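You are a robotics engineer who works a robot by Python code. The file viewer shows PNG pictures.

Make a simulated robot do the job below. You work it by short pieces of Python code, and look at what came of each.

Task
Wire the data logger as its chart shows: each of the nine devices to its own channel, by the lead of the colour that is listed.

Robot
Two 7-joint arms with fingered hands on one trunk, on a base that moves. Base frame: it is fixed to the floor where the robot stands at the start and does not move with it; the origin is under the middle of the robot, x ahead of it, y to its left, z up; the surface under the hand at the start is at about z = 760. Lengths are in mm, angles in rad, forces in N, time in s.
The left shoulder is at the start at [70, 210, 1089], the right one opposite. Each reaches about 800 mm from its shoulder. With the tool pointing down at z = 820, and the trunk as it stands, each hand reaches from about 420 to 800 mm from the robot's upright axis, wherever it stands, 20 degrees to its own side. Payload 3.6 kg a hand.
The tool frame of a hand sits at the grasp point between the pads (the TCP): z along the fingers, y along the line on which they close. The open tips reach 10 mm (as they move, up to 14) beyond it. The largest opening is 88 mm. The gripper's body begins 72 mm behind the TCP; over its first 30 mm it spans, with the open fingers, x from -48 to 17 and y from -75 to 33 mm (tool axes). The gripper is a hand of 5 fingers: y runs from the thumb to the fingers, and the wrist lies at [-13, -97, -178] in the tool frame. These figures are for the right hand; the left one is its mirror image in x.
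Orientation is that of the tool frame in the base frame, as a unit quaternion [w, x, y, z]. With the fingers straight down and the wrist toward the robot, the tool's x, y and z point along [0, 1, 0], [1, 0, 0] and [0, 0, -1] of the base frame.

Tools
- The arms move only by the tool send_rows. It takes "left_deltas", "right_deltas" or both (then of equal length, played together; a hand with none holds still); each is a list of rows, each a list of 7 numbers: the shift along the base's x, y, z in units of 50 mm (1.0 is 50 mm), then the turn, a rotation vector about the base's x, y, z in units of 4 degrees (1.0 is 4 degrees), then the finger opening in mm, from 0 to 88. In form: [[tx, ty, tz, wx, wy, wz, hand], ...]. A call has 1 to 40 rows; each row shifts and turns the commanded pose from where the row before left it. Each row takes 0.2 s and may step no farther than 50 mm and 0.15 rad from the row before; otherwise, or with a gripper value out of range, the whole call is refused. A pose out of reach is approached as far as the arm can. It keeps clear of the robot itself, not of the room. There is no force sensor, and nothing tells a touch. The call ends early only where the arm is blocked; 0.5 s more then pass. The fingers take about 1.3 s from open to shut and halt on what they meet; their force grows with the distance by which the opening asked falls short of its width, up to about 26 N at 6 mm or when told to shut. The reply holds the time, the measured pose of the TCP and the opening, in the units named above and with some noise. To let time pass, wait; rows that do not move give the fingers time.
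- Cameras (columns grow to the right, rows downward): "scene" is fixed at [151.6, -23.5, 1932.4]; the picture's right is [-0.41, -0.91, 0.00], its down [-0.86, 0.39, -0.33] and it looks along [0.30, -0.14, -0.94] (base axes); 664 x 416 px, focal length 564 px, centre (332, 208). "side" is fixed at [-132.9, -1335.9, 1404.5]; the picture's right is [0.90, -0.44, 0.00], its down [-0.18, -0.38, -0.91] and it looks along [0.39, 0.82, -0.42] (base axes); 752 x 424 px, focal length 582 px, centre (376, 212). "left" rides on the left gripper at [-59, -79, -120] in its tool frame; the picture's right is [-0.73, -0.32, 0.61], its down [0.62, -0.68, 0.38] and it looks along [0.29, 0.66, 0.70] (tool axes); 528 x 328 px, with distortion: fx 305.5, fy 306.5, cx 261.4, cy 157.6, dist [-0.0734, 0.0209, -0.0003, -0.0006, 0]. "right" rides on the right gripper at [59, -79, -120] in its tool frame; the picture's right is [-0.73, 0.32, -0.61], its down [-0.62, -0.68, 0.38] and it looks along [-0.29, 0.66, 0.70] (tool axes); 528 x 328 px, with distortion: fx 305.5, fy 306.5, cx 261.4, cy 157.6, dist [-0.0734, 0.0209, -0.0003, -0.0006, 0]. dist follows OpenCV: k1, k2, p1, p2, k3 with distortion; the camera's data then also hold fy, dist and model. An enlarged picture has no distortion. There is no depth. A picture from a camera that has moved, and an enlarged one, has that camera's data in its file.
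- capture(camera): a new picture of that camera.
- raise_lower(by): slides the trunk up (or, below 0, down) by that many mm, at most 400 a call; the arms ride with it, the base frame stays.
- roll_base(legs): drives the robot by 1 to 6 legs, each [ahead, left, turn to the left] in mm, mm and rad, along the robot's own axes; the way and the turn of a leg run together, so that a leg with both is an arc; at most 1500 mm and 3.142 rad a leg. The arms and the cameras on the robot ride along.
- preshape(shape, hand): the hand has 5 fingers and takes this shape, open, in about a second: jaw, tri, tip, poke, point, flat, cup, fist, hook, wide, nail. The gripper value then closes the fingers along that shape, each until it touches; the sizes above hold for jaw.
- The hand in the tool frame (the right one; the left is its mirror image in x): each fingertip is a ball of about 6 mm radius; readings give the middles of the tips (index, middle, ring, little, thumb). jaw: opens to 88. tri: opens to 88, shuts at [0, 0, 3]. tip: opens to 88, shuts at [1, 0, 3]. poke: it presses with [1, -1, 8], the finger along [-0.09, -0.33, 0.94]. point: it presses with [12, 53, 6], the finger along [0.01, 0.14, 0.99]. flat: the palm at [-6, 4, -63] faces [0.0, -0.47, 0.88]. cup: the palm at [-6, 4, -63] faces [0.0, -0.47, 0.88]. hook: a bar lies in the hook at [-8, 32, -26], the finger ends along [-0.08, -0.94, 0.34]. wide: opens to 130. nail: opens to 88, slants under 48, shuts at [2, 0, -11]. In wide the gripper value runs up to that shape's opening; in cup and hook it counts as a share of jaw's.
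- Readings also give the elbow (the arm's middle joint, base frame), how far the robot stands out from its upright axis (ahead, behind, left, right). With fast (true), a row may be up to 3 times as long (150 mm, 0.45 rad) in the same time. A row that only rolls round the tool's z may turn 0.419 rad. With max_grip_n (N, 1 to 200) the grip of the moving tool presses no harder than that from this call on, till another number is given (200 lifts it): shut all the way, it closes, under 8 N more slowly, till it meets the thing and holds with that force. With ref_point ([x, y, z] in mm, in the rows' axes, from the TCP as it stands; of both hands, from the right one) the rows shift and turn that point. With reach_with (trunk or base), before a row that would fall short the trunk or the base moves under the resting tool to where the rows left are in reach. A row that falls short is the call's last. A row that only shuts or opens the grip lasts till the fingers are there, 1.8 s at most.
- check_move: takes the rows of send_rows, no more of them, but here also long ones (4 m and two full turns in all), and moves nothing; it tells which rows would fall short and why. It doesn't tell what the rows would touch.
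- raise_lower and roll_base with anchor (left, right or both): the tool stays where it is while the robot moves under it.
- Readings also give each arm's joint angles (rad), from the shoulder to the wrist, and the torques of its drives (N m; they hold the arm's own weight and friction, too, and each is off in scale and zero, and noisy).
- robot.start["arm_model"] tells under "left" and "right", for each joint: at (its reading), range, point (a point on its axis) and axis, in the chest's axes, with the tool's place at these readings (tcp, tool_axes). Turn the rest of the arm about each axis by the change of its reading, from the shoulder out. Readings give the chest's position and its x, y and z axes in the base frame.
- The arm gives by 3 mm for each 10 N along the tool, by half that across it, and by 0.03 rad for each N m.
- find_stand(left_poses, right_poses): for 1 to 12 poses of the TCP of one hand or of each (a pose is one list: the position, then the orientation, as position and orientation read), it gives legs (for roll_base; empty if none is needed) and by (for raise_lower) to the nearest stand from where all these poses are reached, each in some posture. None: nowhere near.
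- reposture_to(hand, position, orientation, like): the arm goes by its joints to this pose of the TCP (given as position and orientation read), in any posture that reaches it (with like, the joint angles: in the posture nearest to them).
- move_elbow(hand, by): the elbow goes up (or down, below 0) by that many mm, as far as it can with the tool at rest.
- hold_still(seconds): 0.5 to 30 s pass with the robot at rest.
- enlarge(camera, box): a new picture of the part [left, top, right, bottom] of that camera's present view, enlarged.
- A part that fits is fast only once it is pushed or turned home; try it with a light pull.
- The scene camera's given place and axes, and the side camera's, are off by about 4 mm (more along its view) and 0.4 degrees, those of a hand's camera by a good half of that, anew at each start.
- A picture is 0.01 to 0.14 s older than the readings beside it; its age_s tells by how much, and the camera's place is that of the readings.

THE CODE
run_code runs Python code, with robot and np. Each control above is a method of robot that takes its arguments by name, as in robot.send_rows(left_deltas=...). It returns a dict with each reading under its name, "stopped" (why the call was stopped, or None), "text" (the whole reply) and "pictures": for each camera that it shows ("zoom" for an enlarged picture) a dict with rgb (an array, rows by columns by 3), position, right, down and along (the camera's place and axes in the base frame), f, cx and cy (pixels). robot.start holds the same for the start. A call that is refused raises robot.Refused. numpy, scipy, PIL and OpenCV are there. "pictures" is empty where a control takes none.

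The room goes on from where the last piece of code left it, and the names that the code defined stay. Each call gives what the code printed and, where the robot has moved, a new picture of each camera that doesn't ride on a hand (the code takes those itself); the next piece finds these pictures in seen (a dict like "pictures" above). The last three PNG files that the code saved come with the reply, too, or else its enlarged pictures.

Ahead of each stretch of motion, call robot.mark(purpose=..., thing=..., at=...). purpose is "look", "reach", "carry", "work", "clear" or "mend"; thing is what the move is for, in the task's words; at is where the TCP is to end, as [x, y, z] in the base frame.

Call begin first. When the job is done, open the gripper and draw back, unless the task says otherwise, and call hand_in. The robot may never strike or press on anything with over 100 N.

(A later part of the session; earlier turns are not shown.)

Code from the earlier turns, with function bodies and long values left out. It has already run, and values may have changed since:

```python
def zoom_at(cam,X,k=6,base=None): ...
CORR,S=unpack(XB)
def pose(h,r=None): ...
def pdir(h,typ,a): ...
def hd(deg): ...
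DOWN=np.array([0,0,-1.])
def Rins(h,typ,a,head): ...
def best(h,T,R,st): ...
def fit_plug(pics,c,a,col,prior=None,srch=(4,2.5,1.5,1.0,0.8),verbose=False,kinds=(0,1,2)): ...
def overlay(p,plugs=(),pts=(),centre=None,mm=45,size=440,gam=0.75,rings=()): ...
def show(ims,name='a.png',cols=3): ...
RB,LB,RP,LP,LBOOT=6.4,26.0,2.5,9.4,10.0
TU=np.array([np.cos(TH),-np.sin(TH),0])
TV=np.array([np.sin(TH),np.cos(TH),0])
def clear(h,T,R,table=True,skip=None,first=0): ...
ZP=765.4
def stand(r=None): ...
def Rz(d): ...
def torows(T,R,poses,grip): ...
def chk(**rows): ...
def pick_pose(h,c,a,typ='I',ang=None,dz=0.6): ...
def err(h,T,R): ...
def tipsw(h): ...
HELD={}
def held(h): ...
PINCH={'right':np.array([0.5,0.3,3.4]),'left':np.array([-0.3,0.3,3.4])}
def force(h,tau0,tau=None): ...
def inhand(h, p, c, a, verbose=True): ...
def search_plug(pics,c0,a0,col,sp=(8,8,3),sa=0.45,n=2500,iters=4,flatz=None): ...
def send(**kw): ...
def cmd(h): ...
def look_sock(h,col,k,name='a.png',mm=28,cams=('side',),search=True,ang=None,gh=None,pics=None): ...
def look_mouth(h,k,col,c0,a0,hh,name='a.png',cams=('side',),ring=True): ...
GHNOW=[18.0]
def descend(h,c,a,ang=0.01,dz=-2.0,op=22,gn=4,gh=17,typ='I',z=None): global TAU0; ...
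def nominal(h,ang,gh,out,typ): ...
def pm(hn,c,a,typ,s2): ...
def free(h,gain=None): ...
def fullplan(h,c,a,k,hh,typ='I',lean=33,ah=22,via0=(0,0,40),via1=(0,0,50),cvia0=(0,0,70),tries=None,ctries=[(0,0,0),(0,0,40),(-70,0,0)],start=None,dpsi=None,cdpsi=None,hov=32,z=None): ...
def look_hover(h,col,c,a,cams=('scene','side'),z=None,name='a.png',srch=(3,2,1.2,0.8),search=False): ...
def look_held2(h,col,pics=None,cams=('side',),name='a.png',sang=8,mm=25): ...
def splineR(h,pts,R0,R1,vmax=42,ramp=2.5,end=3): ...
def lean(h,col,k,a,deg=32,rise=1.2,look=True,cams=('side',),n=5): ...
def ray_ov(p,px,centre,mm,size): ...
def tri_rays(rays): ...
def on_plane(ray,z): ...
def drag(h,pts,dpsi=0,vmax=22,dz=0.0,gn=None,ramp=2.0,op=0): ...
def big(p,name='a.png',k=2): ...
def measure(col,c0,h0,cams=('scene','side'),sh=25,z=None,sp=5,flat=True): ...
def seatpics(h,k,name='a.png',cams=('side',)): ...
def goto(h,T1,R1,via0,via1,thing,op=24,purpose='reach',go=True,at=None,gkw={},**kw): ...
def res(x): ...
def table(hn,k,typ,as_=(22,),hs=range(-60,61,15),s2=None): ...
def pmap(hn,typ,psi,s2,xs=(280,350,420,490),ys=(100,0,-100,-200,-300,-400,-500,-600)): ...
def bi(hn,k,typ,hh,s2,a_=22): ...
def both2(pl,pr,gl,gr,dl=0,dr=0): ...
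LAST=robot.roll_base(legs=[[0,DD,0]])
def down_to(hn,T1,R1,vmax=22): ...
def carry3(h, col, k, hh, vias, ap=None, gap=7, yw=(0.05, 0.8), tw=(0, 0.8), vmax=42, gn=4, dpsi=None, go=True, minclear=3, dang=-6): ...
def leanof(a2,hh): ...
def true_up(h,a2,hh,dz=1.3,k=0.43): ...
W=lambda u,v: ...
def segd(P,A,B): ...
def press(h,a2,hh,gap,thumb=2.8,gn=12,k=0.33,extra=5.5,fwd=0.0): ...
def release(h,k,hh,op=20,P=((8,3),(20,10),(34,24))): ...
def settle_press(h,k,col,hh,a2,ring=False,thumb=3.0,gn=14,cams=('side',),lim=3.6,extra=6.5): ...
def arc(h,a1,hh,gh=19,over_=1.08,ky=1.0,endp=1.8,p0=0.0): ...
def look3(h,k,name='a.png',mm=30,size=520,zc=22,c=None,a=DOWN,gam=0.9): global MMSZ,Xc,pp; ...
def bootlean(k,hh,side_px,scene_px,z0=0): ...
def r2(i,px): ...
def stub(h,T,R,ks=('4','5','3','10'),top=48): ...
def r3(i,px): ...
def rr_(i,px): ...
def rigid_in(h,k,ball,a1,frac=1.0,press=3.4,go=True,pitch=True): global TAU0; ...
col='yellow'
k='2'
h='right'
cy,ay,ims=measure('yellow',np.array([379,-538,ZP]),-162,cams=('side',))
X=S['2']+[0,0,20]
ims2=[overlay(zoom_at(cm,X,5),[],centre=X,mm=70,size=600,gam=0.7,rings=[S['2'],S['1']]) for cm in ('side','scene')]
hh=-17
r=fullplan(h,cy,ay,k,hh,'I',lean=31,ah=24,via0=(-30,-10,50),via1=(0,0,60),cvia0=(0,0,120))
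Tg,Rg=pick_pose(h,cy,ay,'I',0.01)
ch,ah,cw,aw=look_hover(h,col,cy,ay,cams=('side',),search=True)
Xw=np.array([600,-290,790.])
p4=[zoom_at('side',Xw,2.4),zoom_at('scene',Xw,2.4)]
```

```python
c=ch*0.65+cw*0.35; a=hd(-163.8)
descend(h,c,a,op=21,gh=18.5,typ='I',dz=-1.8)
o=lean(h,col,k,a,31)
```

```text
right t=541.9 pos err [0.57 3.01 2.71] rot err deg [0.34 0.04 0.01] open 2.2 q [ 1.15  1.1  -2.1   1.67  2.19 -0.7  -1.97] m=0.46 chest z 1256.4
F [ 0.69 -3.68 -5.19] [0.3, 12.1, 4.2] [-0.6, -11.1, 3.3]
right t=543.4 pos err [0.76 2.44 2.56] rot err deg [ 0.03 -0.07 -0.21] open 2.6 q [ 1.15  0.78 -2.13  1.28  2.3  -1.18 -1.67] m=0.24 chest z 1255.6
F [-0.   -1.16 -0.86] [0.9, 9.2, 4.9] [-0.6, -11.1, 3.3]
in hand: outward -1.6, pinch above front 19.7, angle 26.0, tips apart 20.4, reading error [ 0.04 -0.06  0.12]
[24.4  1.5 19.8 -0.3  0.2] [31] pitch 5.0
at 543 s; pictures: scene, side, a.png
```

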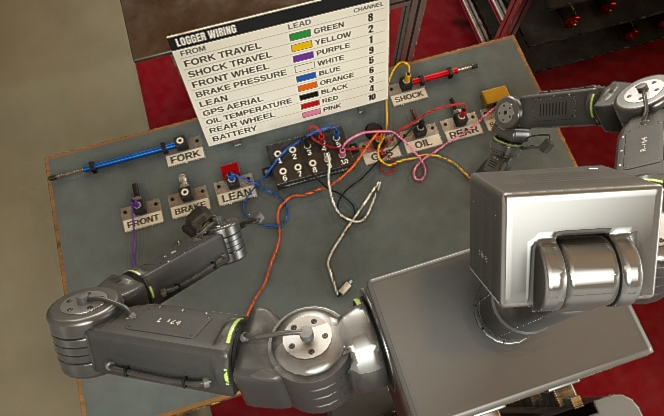

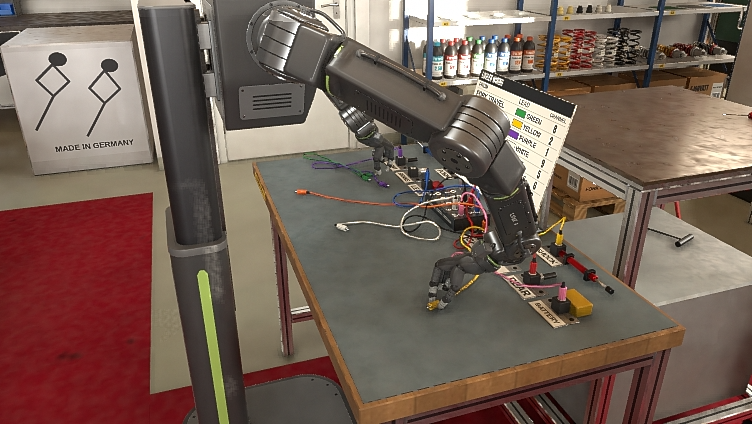

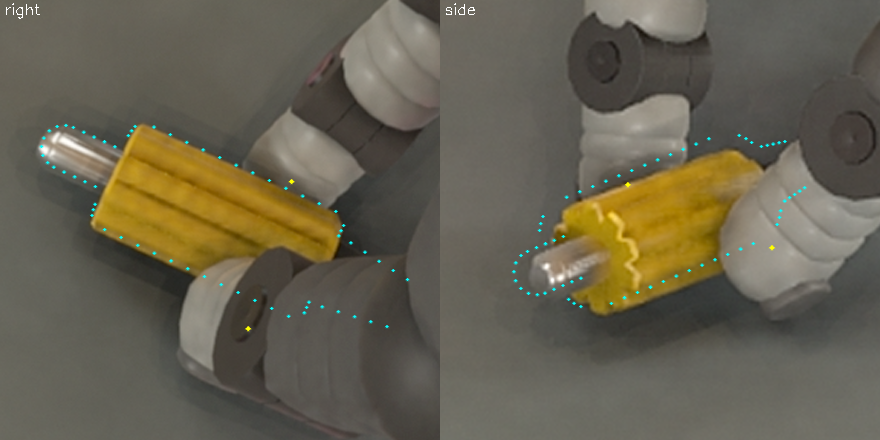

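```python
ok=carry3(h,col,k,hh,lambda T0,Tv:[T0+[0,20,190],Tv+[-110,0,190],Tv+[-48,12,-2]],ap=23,dang=-9,gap=6,yw=(0.05,0.7),tw=(0.03,0.72))
if ok: c1,a1=look_sock(h,col,k,mm=30,search=True,cams=('side','scene'))
```

```text
19 (8.9, 'plug 3', 8, 16) every row is in reach
right t=547.8 pos err [-2.16  1.3  -0.12] rot err deg [ 0.16 -0.08 -0.14] open 0.0 q [ 0.83  0.02 -1.72  1.15 -0.61 -0.78  0.5 ] m=0.42 chest z 1254.1
reading - commanded [-2.16  1.3  -0.12] [ 0.16 -0.08 -0.14]
in hand: outward 3.3, pinch above front 18.5, angle -2.1, tips apart 18.3, reading error [ 0.88  0.21 -0.  ]
search [ 2.4  2.8 19.   3.1  0.2] ring (array([ 3.02, -1.54]), 0.55) [32, 37] tip - socket [-6.54  3.19  7.92] tilt 25.0 [-0.41  0.11 -0.91] skew -1.1
at 548 s; pictures: scene, side, a.png
```

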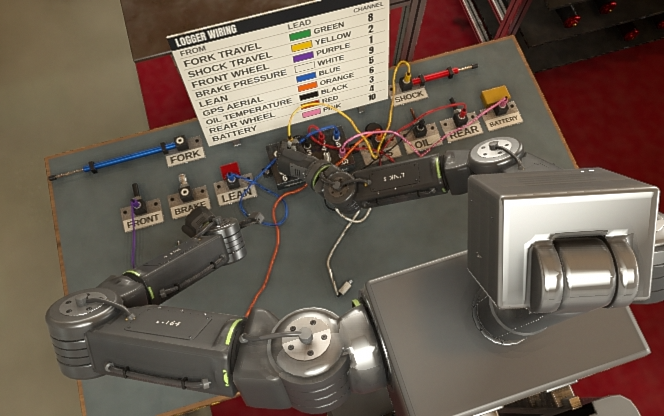

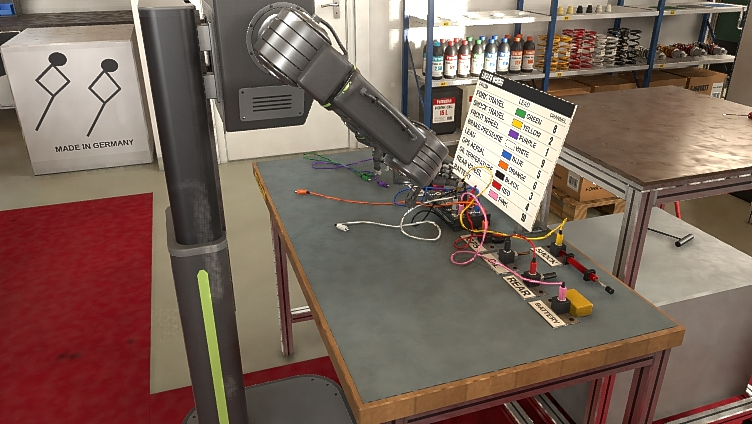

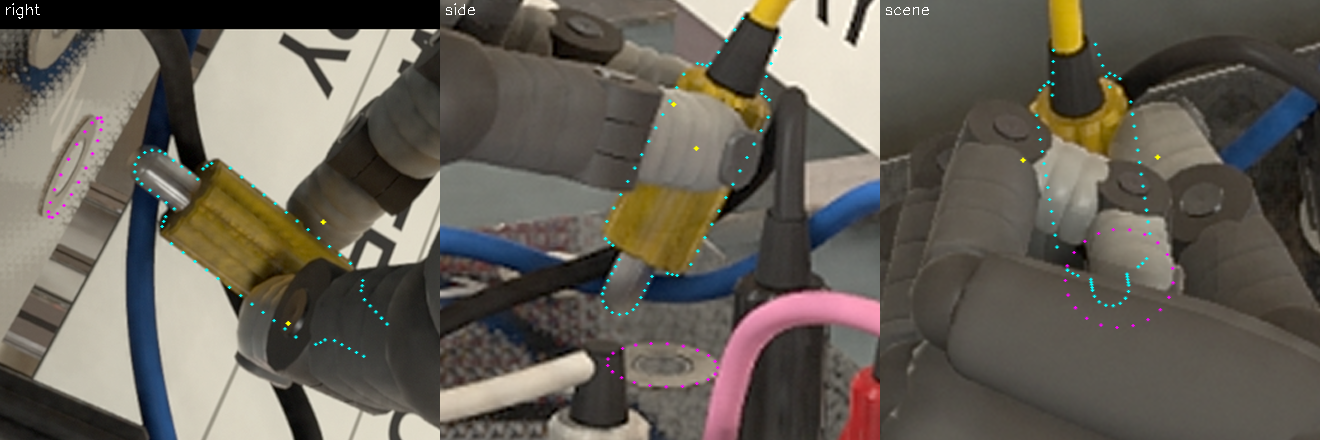

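```python
E=[on_plane(ray_ov(p4[1],px,Xw,220,780),794.1) for px in ([66,486],[378,407])]; print(E,[(e_-S['1'])@TU for e_ in E],TU,TV)
show([overlay(p4[1],[],centre=S['7']+[-20,0,0],pts=[S['1']-TU*70-TV*t for t in (-20,0,20,40,60,100)]+[S['1']-TU*66-TV*t for t in (-20,0,20,40,60,100)],mm=70,size=700,gam=0.6)],'a.png')
for ap in (30,33,36):
    for hh_ in (-17,-8):
        R1=Rins(h,'I',ap,hh_); P=S['1']-TU*76-TV*8; P[2]=791.5; T1=P-R1@PINCH[h]; print(ap,hh_,P,clear(h,T1,R1),round(float(best(h,T1,R1,stand())),2),(T1+R1@np.array([59,-79,-120])).round(0))
```

```text
[array([ 618.37, -100.71,  794.1 ]), array([ 591.67, -278.5 ,  794.1 ])] [np.float64(-68.54423497280098), np.float64(-72.91642821887213)] [ 0.99 -0.12  0.  ] [0.12 0.99 0.  ]
30 -17 [ 607.55 -127.05  791.5 ] (-1.7, 'logger', 0) 0.4 [ 454. -163.  803.]
30 -8 [ 607.55 -127.05  791.5 ] (-0.2, 'logger', 7) 0.47 [ 462. -187.  803.]
33 -17 [ 607.55 -127.05  791.5 ] (-1.7, 'logger', 0) 0.41 [ 455. -163.  810.]
33 -8 [ 607.55 -127.05  791.5 ] (-0.2, 'logger', 7) 0.48 [ 462. -187.  810.]
36 -17 [ 607.55 -127.05  791.5 ] (-1.7, 'logger', 0) 0.42 [ 456. -164.  817.]
36 -8 [ 607.55 -127.05  791.5 ] (-0.3, 'logger', 7) 0.48 [ 464. -187.  817.]
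at 548 s; pictures: a.png
```

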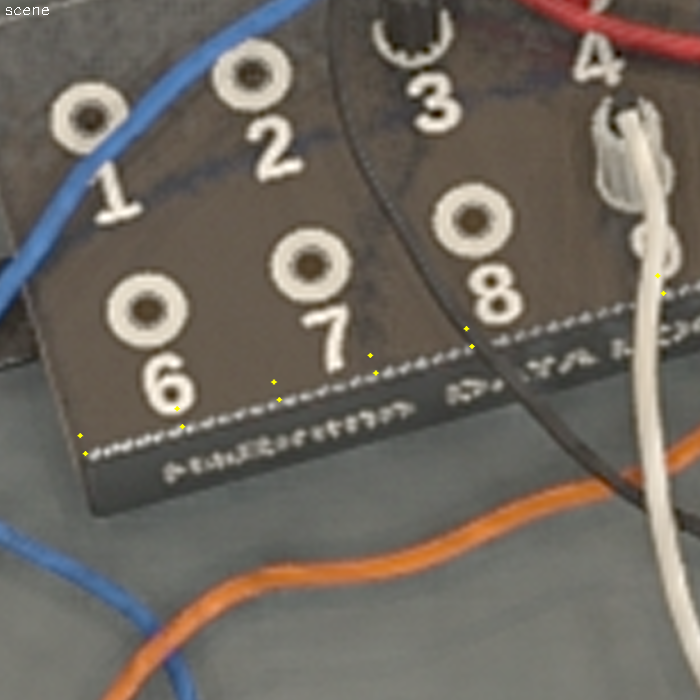

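```python
T0,R0=cmd(h); m0=T0+R0@PINCH[h]; R1=Rins(h,'I',33,-8)
def LF(b,z,t=14): P=S['1']-TU*b-TV*t; P[2]=z; return P
pts=[m0,m0+[-4,2,22],np.r_[640,-146,857.],LF(84,838),LF(93,808),LF(89,793.5)]
ps=splineR(h,pts,R0,R1,vmax=30,ramp=2.0,end=1.5)
ps+=[(LF(b,791.8)-R1@PINCH[h],R1) for b in (83,78.5,75.6)]
rows=torows(T0,R0,ps,0); print(len(rows),[clear(h,*p)[0] for p in ps]); s=chk(**{h+'_deltas':rows}); print(s)
if s.endswith('every row is in reach') and min(clear(h,*p)[0] for p in ps[:-2])>2:
    robot.mark(purpose='mend',thing='yellow plug, squared in the fingers against the logger',at=ps[-1][0].round(0).tolist())
    TAU0=LAST[h+'_joint torques']; send(**{h+'_deltas':rows},max_grip_n=4); err(h,*ps[-1]); print('F',force(h,TAU0),LAST[h+'_fingertips'][0],LAST[h+'_fingertips'][4])
    nominal(h,25,19,0,'I'); o=look_held2(h,col,cams=('side','scene'),sang=12)
```

```text
10 [11.1, 26.6, 46.0, 48.2, 33.1, 16.5, 10.2, 6.8, 2.3, -0.6]
every row is in reach
right t=550.5 pos err [-6.6   4.2   1.33] rot err deg [0.02 0.12 0.04] open 1.2 q [ 0.79  0.07 -1.8   1.31 -0.5  -0.7   0.46] m=0.47 chest z 1253.3
F [11.51  0.03  0.1 ] [0.3, 8.6, 5.6] [4.0, -9.9, 4.0]
in hand: outward 0.9, pinch above front 20.8, angle -2.0, tips apart 18.9, reading error [-0.16 -0.07  0.03]
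[11.7 11.3 20.9  0.7 -0.1] [42] pitch -54.8
at 551 s; pictures: scene, side, a.png
```

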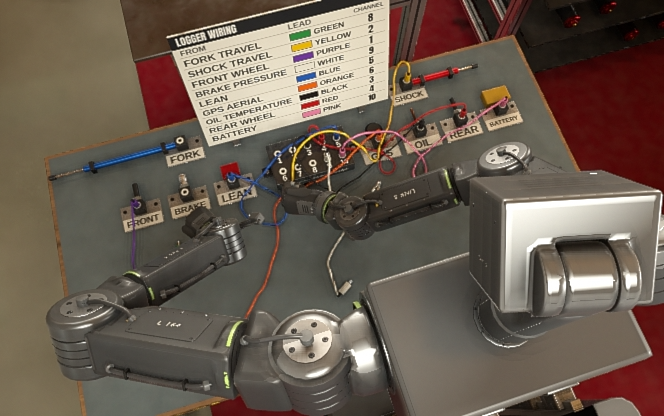

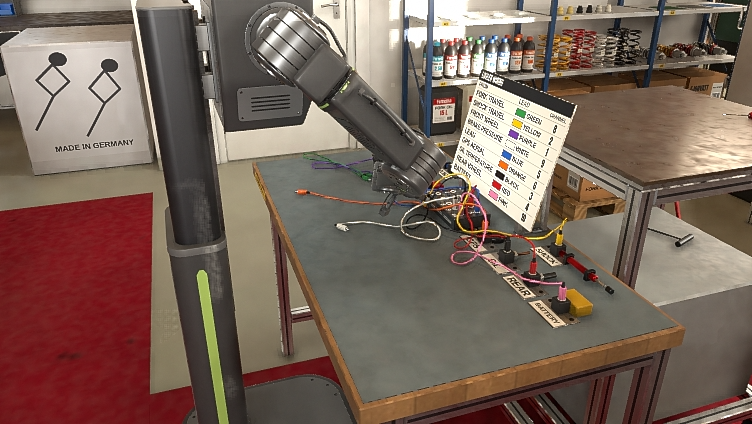

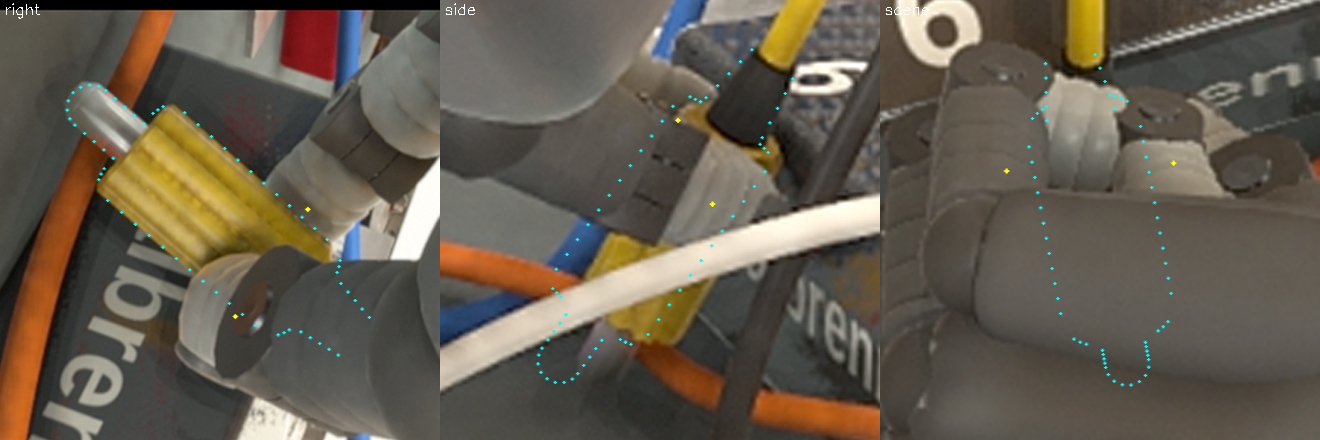

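```python
c0,a0=held(h); pq=[zoom_at(h,c0,3),zoom_at('side',c0,8)]
T,R=pose(h); f=np.array(LAST[h+'_fingertips']); m=T+R@((f[0]+f[4])/2)
ims=[overlay(p,[],pts=tipsw(h),centre=c0,mm=28,size=640,gam=0.8) for p in pq]; show(ims,'a.png')
print(m,(S['1']-m)@TU)
```

```text
[ 600.73 -129.84  790.98] 82.42220529806433
at 551 s; pictures: a.png
```

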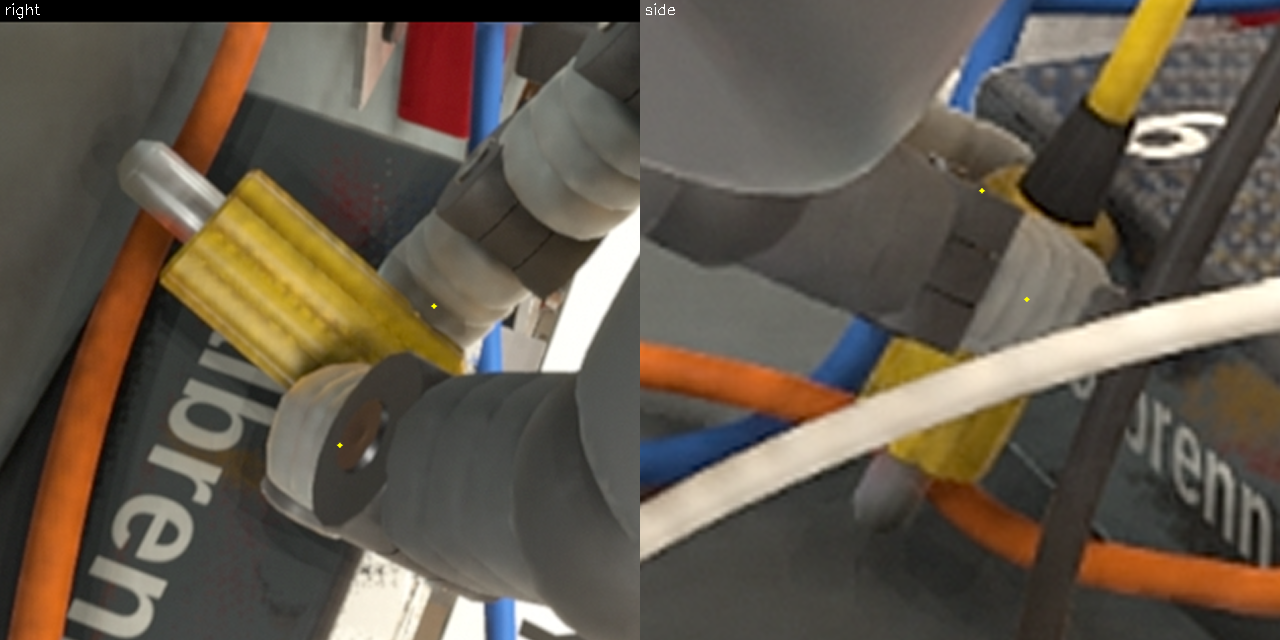

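```python
def rq(i,px): return ray_ov(pq[i],px,c0,28,640)
ball,e=tri_rays([rq(0,[150,172]),rq(1,[245,503])]); print(ball,e)
face,e=tri_rays([rq(0,[212,226]),rq(1,[272,440])]); print(face,e)
a0=(ball-m)/np.linalg.norm(ball-m); print(a0)
c2,a2,info=fit_plug(pq,ball-a0*19.9,a0,col,prior=lambda c_,a_:list((c_+a_*19.9-ball)/1.0),srch=(3,2,1.5,1.2,0.8)); print(c2,a2,leanof(a2,-8),info)
ct,at,out,dh3=inhand(h,pq[0],c2,a2); print(at)
top=c2-a2*13; print('top centre',top,(S['1']-top)@TU,'tip z',(c2+a2*22.4)[2])
show([overlay(p,[(c2,a2)],pts=tipsw(h),centre=c0,mm=28,size=560,gam=0.8) for p in pq],'a.png')
```

```text
[ 593.89 -122.49  764.83] [0.27, 0.27]
[ 594.84 -125.09  771.87] [0.35, 0.35]
[-0.24  0.26 -0.93]
[ 600.57 -127.27  782.48] [-0.36  0.25 -0.9 ] [ 22.38 -11.2 ] [33, 29]
in hand: outward 1.5, pinch above front 21.5, angle 9.7, tips apart 18.9, reading error [ 1.5   0.67 -0.29]
[0.97 0.2  0.16]
top centre [ 605.24 -130.49  794.17] 77.86295560686524 tip z 762.3236200385015
at 551 s; pictures: a.png
```

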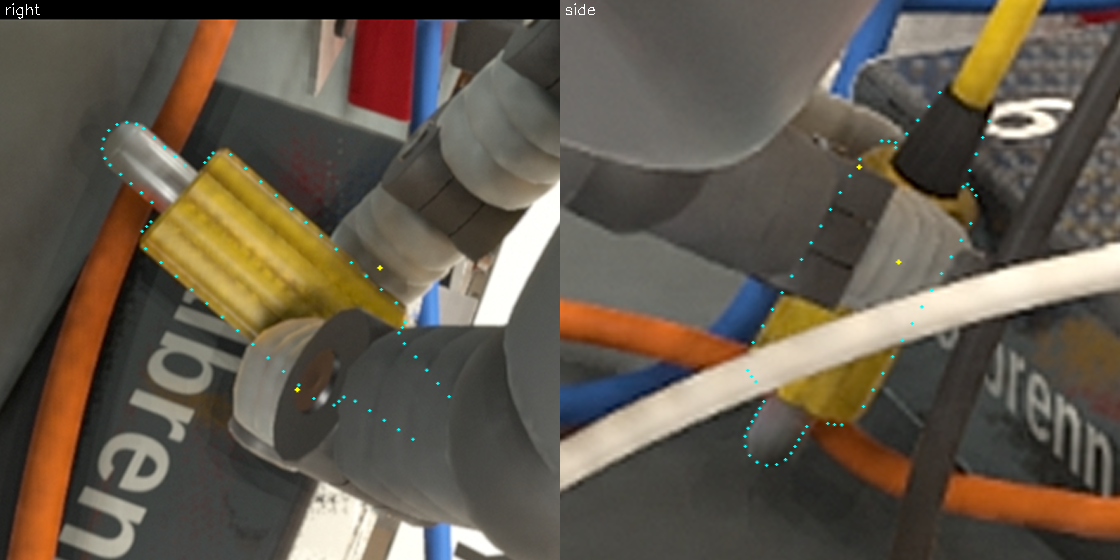

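```python
T0,R0=cmd(h); ps=[]
for ap,b,z in ((38,76.0,791.0),(43,76.4,790.0),(46,76.8,789.4)):
    R1=Rins(h,'I',ap,-8); ps.append((LF(b,z)-R1@PINCH[h],R1))
send(**{h+'_deltas':torows(T0,R0,ps,0)},max_grip_n=3); err(h,*ps[-1]); print('F',force(h,TAU0),LAST[h+'_fingertips'][0],LAST[h+'_fingertips'][4])
def look_two(h,col,c0,a0,name='a.png',hh=0,mm=28):
    pq=[zoom_at(h,c0,3),zoom_at('side',c0,8)]
    c,a=search_plug(pq,c0,a0,col,sp=(3,3,2),sa=0.2)
    c2,a2,info=fit_plug(pq,c,a,col,srch=(2,1.5,1.2,0.8)); print(c2,a2,leanof(a2,hh),info)
    ct,at,out,dh3=inhand(h,pq[0],c2,a2); print('skew %.1f'%np.degrees(np.arcsin(at[1])))
    show([overlay(p,[(c2,a2)],pts=tipsw(h),centre=c0,mm=mm,size=560,gam=0.8) for p in pq],name); return c2,a2,ct,at
c2,a2,ct,at=look_two(h,col,c2+[2,-1,-0.5],np.array([-0.2,0.15,-0.97]),hh=-8)
```

```text
right t=551.8 pos err [-3.88  3.43  1.01] rot err deg [0.11 0.22 0.12] open 2.1 q [ 0.9   0.08 -1.81  1.33 -0.11 -0.62  0.36] m=0.48 chest z 1253.5
F [ 6.47 -2.4   0.09] [0.4, 8.4, 4.1] [2.1, -11.5, 2.3]
[ 600.74 -130.03  779.15] [-0.22  0.13 -0.97] [13.36 -5.43] [35, 24]
in hand: outward 1.8, pinch above front 23.7, angle 32.7, tips apart 20.1, reading error [ 0.14  0.07 -0.06]
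skew 5.4
at 552 s; pictures: scene, side, a.png
```

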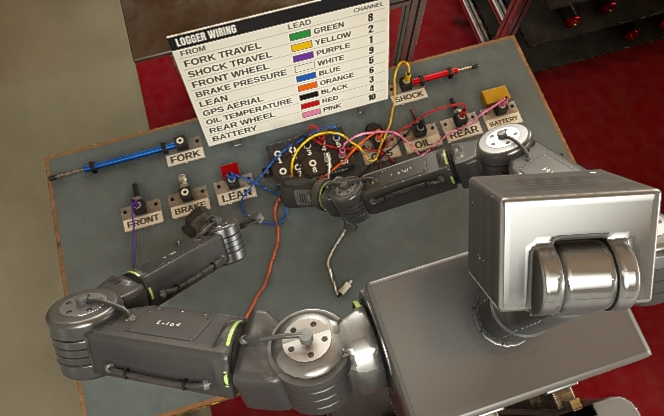

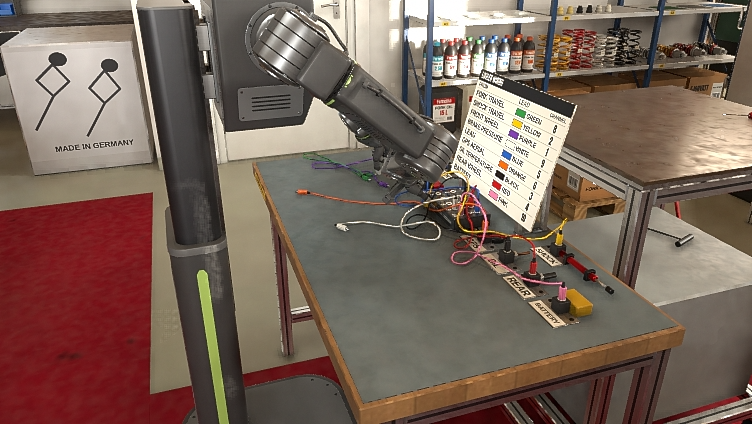

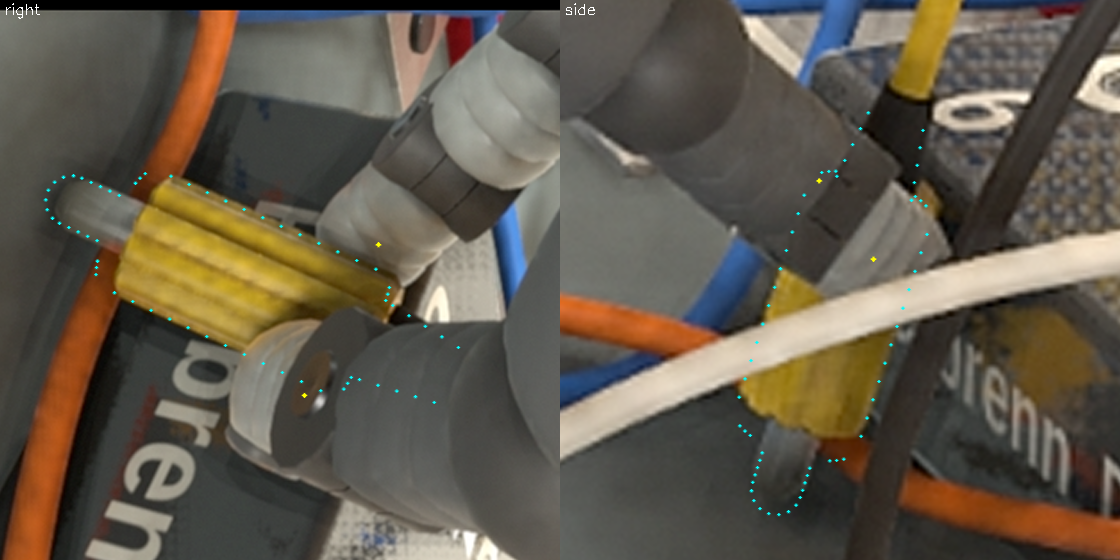

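```python
T0,R0=cmd(h); ps=[(LF(b,z)-R0@PINCH[h],R0) for b,z in ((76.4,788.2),(76.2,787.0))]
send(**{h+'_deltas':torows(T0,R0,ps,0)},max_grip_n=1.6); err(h,*ps[-1]); print('F',force(h,TAU0),LAST[h+'_fingertips'][0],LAST[h+'_fingertips'][4])
cc=c2-a2*2.3
pq=[zoom_at(h,cc,3),zoom_at('side',cc,8)]
c3,a3,info=fit_plug(pq,cc,a2,col,prior=lambda c_,a_:[((c_+a_*22.4)[2]-760.1)/0.4],srch=(3,2,1.5,1.2,0.8)); print(c3,a3,leanof(a3,-8),info)
ct,at,out,dh3=inhand(h,pq[0],c3,a3); print('skew %.1f'%np.degrees(np.arcsin(at[1])))
show([overlay(p,[(c3,a3)],pts=tipsw(h),centre=cc,mm=28,size=560,gam=0.8) for p in pq],'a.png')
```

```text
right t=552.6 pos err [-2.78  3.7   2.21] rot err deg [0.25 0.06 0.06] open 3.1 q [ 0.89  0.07 -1.81  1.32 -0.12 -0.61  0.37] m=0.48 chest z 1253.6
F [ 5.55 -1.25 -3.86] [1.1, 8.4, 4.7] [1.0, -12.0, 2.5]
[ 601.84 -129.89  781.01] [-0.27  0.09 -0.96] [16.31 -3.04] [39, 26]
in hand: outward -0.7, pinch above front 20.6, angle 29.5, tips apart 20.5, reading error [ 1.34  0.62 -0.55]
skew 2.8
at 553 s; pictures: scene, side, a.png
```

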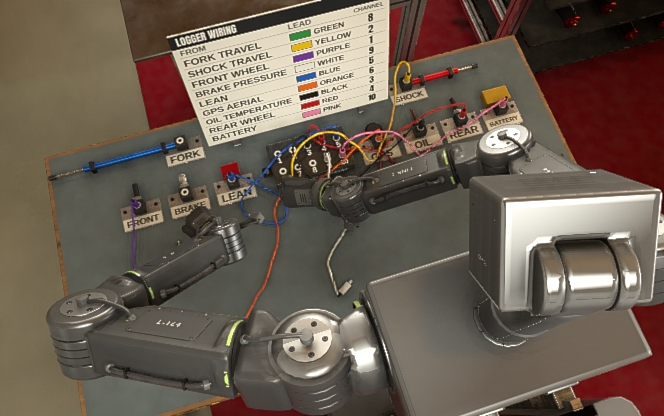

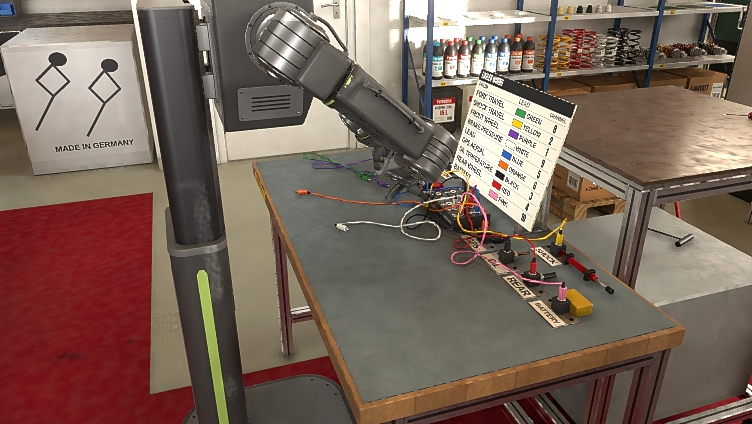

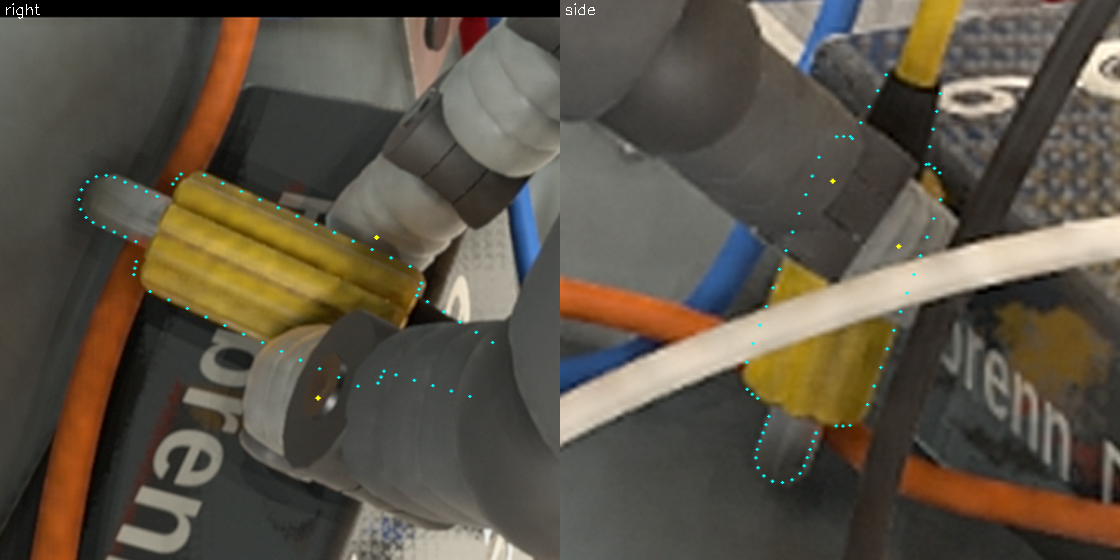

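```python
HELD[h]=(ct,at)
X=S['2']+[-15,0,20]; p5=[zoom_at(cm,X,5) for cm in ('side','scene')]; X5=X
show([overlay(p,[],centre=X,mm=70,size=640,gam=0.65,rings=[S['2'],S['1']]) for p in p5],'a.png')
```

```text
at 553 s; pictures: a.png
```

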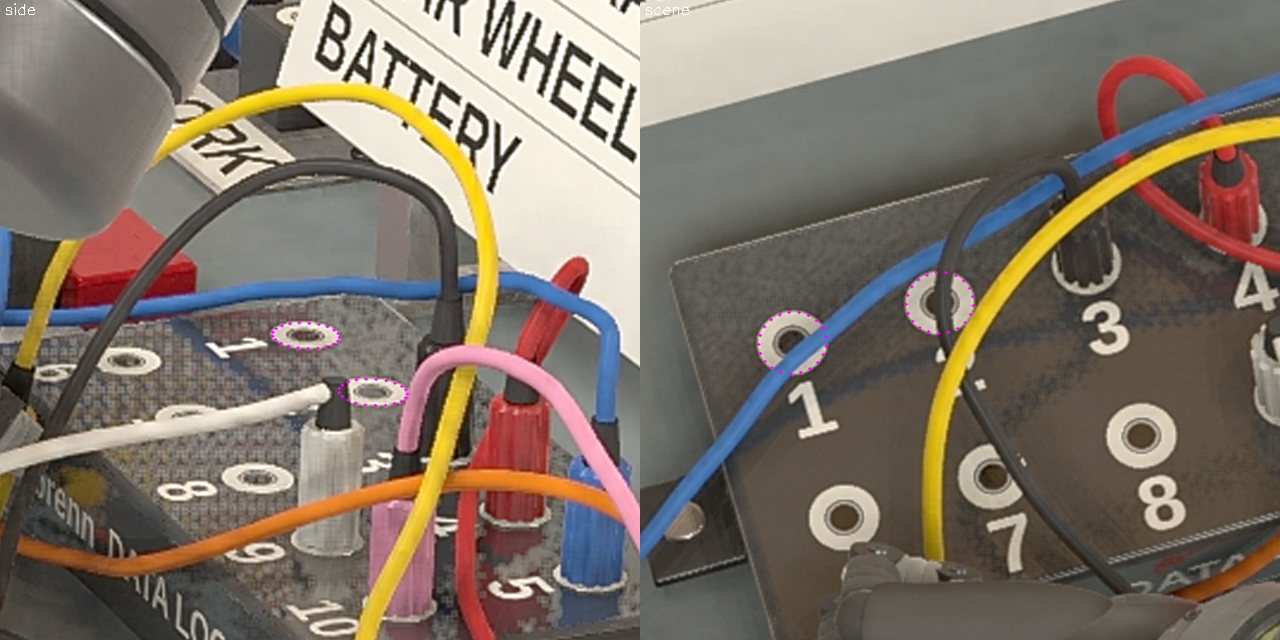

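```python
hh=-15; T0,R0=cmd(h); m0=T0+R0@PINCH[h]; R1=Rins(h,'I',23,hh)
f=np.array(LAST[h+'_fingertips']); mm_=(f[0]+f[4])/2; p_,_=pdir(h,'I',21); Tv=S[k]+[0,0,6]-R1@(mm_+p_*(20+LP)); mv=Tv+R1@PINCH[h]
pts=[m0,LF(85,797),LF(87,822),np.r_[628,-135,836.],np.r_[661,-148,834.],mv]
ps=splineR(h,pts,R0,R1,vmax=26,ramp=2.0,end=2.5); rows=torows(T0,R0,ps,0); print(len(rows),[clear(h,*p)[0] for p in ps]); s=chk(**{h+'_deltas':rows+[[0,0,-0.4,0,0,0,0]]}); print(s)
print([(T+R@(ct+at*22.4)).round(0).tolist() for T,R in ps])
if s.endswith('every row is in reach') and min(clear(h,*p)[0] for p in ps[1:])>2:
    robot.mark(purpose='carry',thing='yellow plug to channel 2',at=(S[k]+[0,0,18]).round(0).tolist())
    send(**{h+'_deltas':rows},max_grip_n=4.5); err(h,*ps[-1]); free(h)
    c1,a1=look_sock(h,col,k,mm=30,search=True,cams=('side','scene'))
```

```text
8 [3.7, 13.3, 26.9, 32.8, 32.8, 25.1, 13.3, 8.6]
every row is in reach
[[593.0, -132.0, 760.0], [590.0, -131.0, 778.0], [599.0, -132.0, 796.0], [622.0, -134.0, 803.0], [646.0, -141.0, 803.0], [668.0, -151.0, 801.0], [682.0, -159.0, 799.0], [687.0, -162.0, 798.0]]
right t=554.7 pos err [1.12 0.65 0.05] rot err deg [-0.09 -0.27  0.08] open 2.9 q [ 0.85  0.02 -1.74  1.14 -0.63 -0.73  0.54] m=0.43 chest z 1254.4
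reading - commanded [1.12 0.65 0.05] [-0.09 -0.27  0.08]
in hand: outward 1.8, pinch above front 21.1, angle 20.7, tips apart 19.0, reading error [-0.2  -0.05  0.  ]
search [23.1  0.1 20.9  0.7 -1. ] ring (array([0.38, 4.22]), 0.58) [41, 29] tip - socket [ 5.55 -0.86  3.59] tilt 2.6 [-0.04 -0.02 -1.  ] skew -1.6
at 555 s; pictures: scene, side, a.png
```

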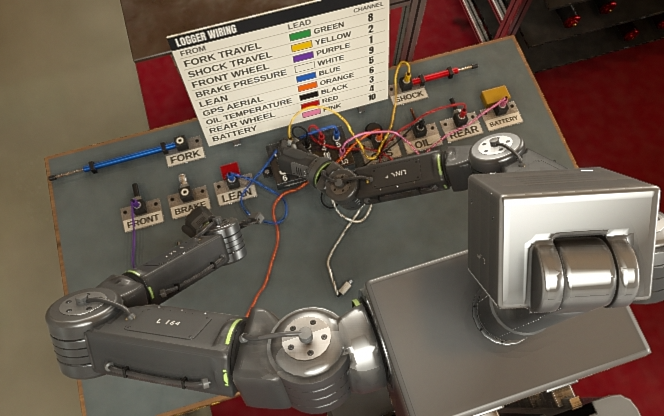

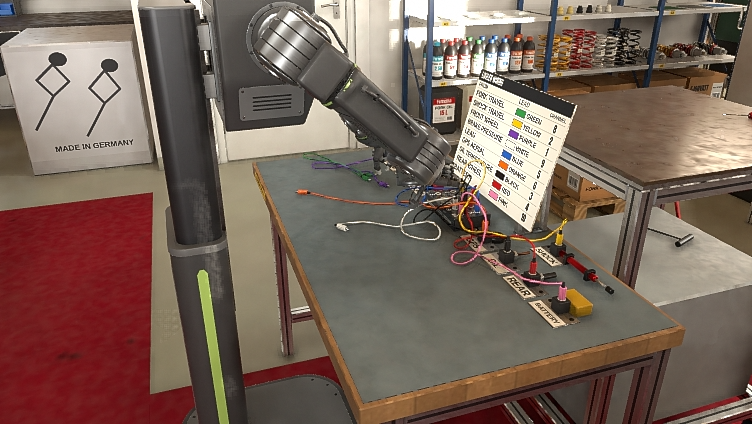

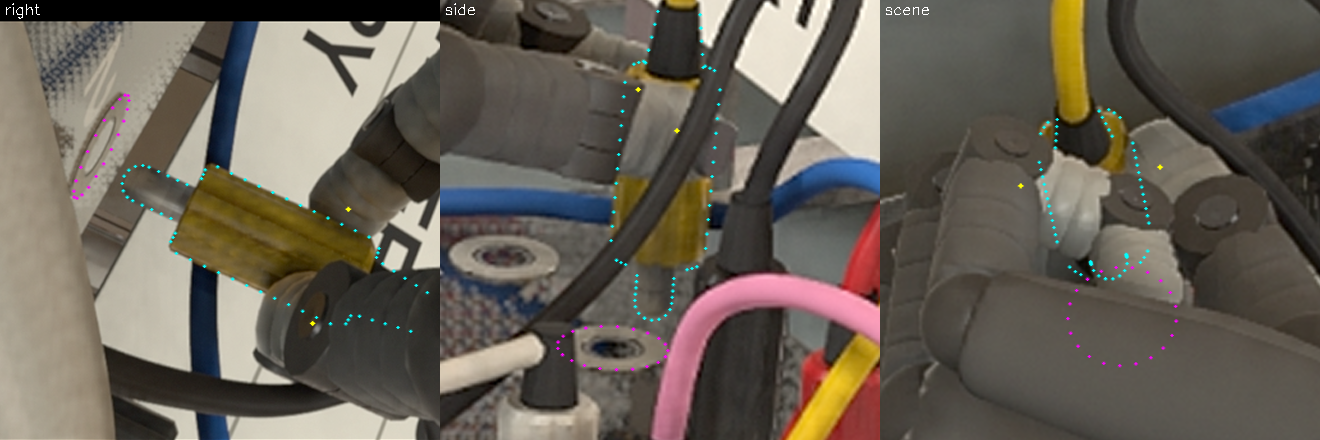

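```python
ball=c1+a1*19.9+np.array([-0.1,-0.4,0])
T0,R0=cmd(h); e=S[k]+[0,0,2.5]-ball; TAU0=LAST[h+'_joint torques']; d=hd(hh); y=np.cross([0,0,1],d)
robot.mark(purpose='work',thing='yellow plug into socket 2',at=(S[k]+[0,0,18]).round(0).tolist())
u=(a1*[1,1,0])*20
ds=[np.r_[e[:2]*0.75,-0.3],np.r_[e[:2],e[2]+1.2],np.r_[e[:2],e[2]-2.4],np.r_[e[:2],e[2]-4.2]+u]
send(**{h+'_deltas':torows(T0,R0,[(T0+x,R0) for x in ds],0)}); print('F',force(h,TAU0),LAST[h+'_fingertips'][0],LAST[h+'_fingertips'][4],pose(h)[0]-cmd(h)[0])
GHNOW[0]=21; c2,a2=look_mouth(h,k,col,S[k]+[0,0,19.5],DOWN,hh,ring=False,cams=('side','scene'))
```

```text
F [-3.99 -1.89 -1.04] [1.1, 8.0, 4.3] [-1.3, -12.0, 2.8] [1.03 1.74 1.53]
 [17, 33] gap 7.6 tip off (d,left) 0.2 0.3 lean (d,left) deg [1.8 3.7]
in hand: outward 1.2, pinch above front 20.9, angle 20.9, tips apart 20.2, reading error [ 1.25  0.33 -0.  ]
at 556 s; pictures: scene, side, a.png
```

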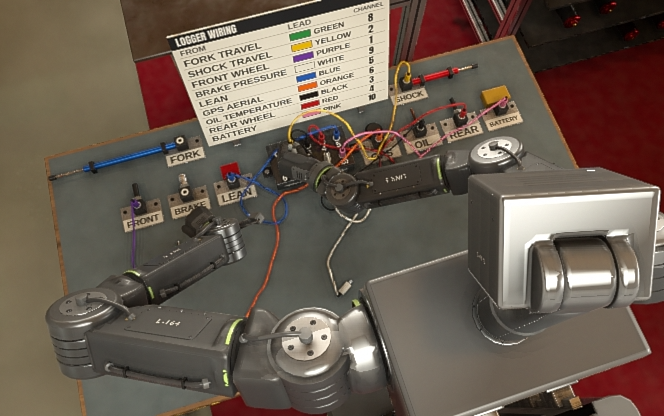

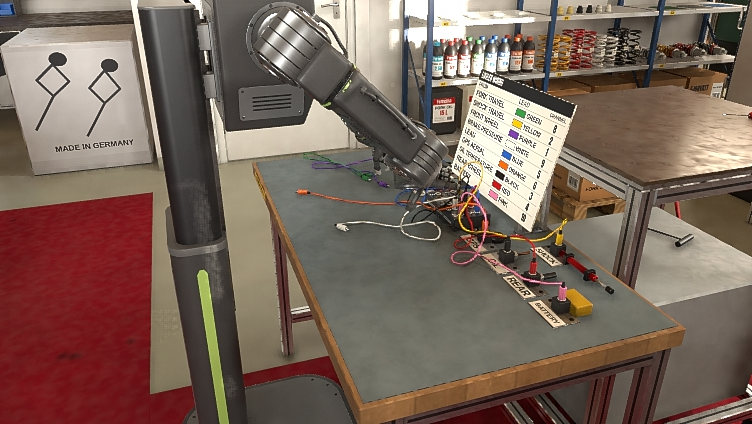

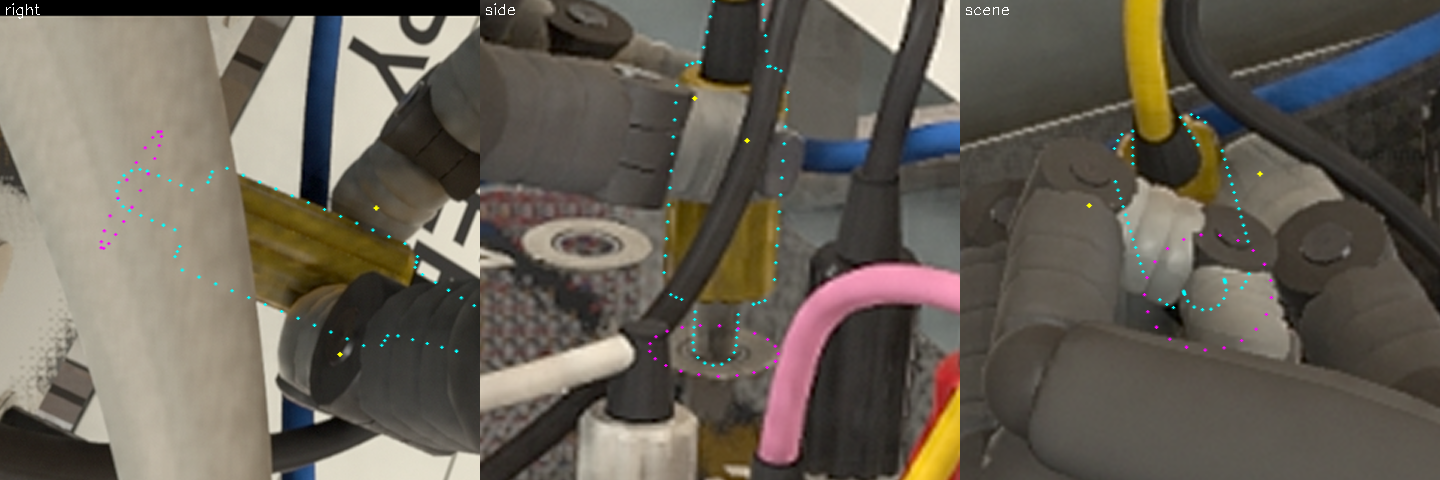

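```python
press(h,a2,hh,7.3,thumb=3.0,gn=13,k=0.42,extra=6.5,fwd=0.3); print([t-S[k] for t in tipsw(h)])
look3(h,k,c=S[k]+[0,0,13],zc=18)
```

```text
F [ -4.64  -6.26 -10.9 ] [0.6, 8.8, 5.0] [-4.7, -7.6, 2.0] reading - commanded [-0.85  4.31  6.03]
[array([-0.51, 10.2 , 18.  ]), array([-5.46, -5.49, 23.96])]
at 557 s; pictures: scene, side, a.png
```

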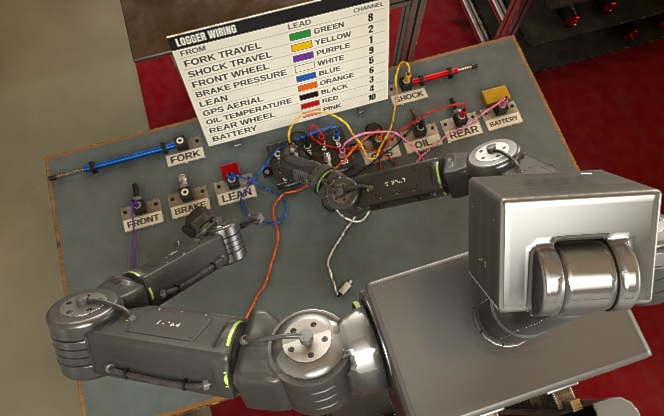

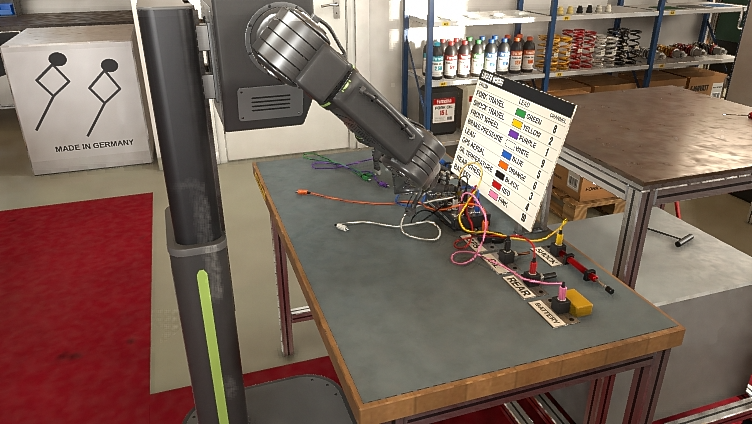

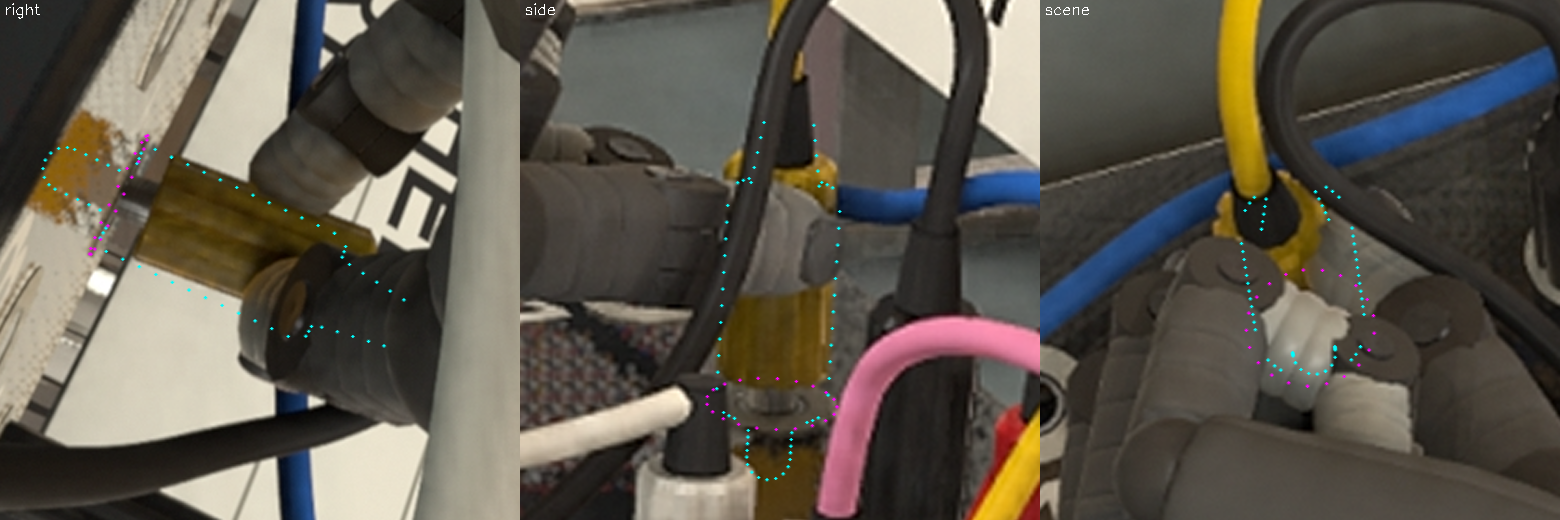

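```python
a2=bootlean(k,hh,[270,76],[213,190],z0=0)
T0,R0=cmd(h); th=-y*2.8+d*0.8
send(**{h+'_deltas':torows(T0,R0,[(T0+th*0.8+[0,0,0.4],R0),(T0+th+[0,0,-1.6],R0),(T0+th+[0,0,-3.6],R0)],0)},max_grip_n=13); print('F',force(h,TAU0),LAST[h+'_fingertips'][0],LAST[h+'_fingertips'][4],pose(h)[0]-cmd(h)[0]); print([t-S[k] for t in tipsw(h)])
look3(h,k,c=S[k]+[0,0,13],zc=18)
```

```text
boot [ 1.42  3.74 38.83] [0.93, 0.93] gap 3.0 lean [0.59 5.85]
F [ -4.15  -8.47 -10.62] [-0.6, 9.7, 4.3] [-4.0, -8.8, 1.5] [-1.4   4.32  5.73]
[array([-0.97,  8.22, 15.48]), array([-6.95, -9.36, 19.57])]
at 558 s; pictures: scene, side, a.png
```

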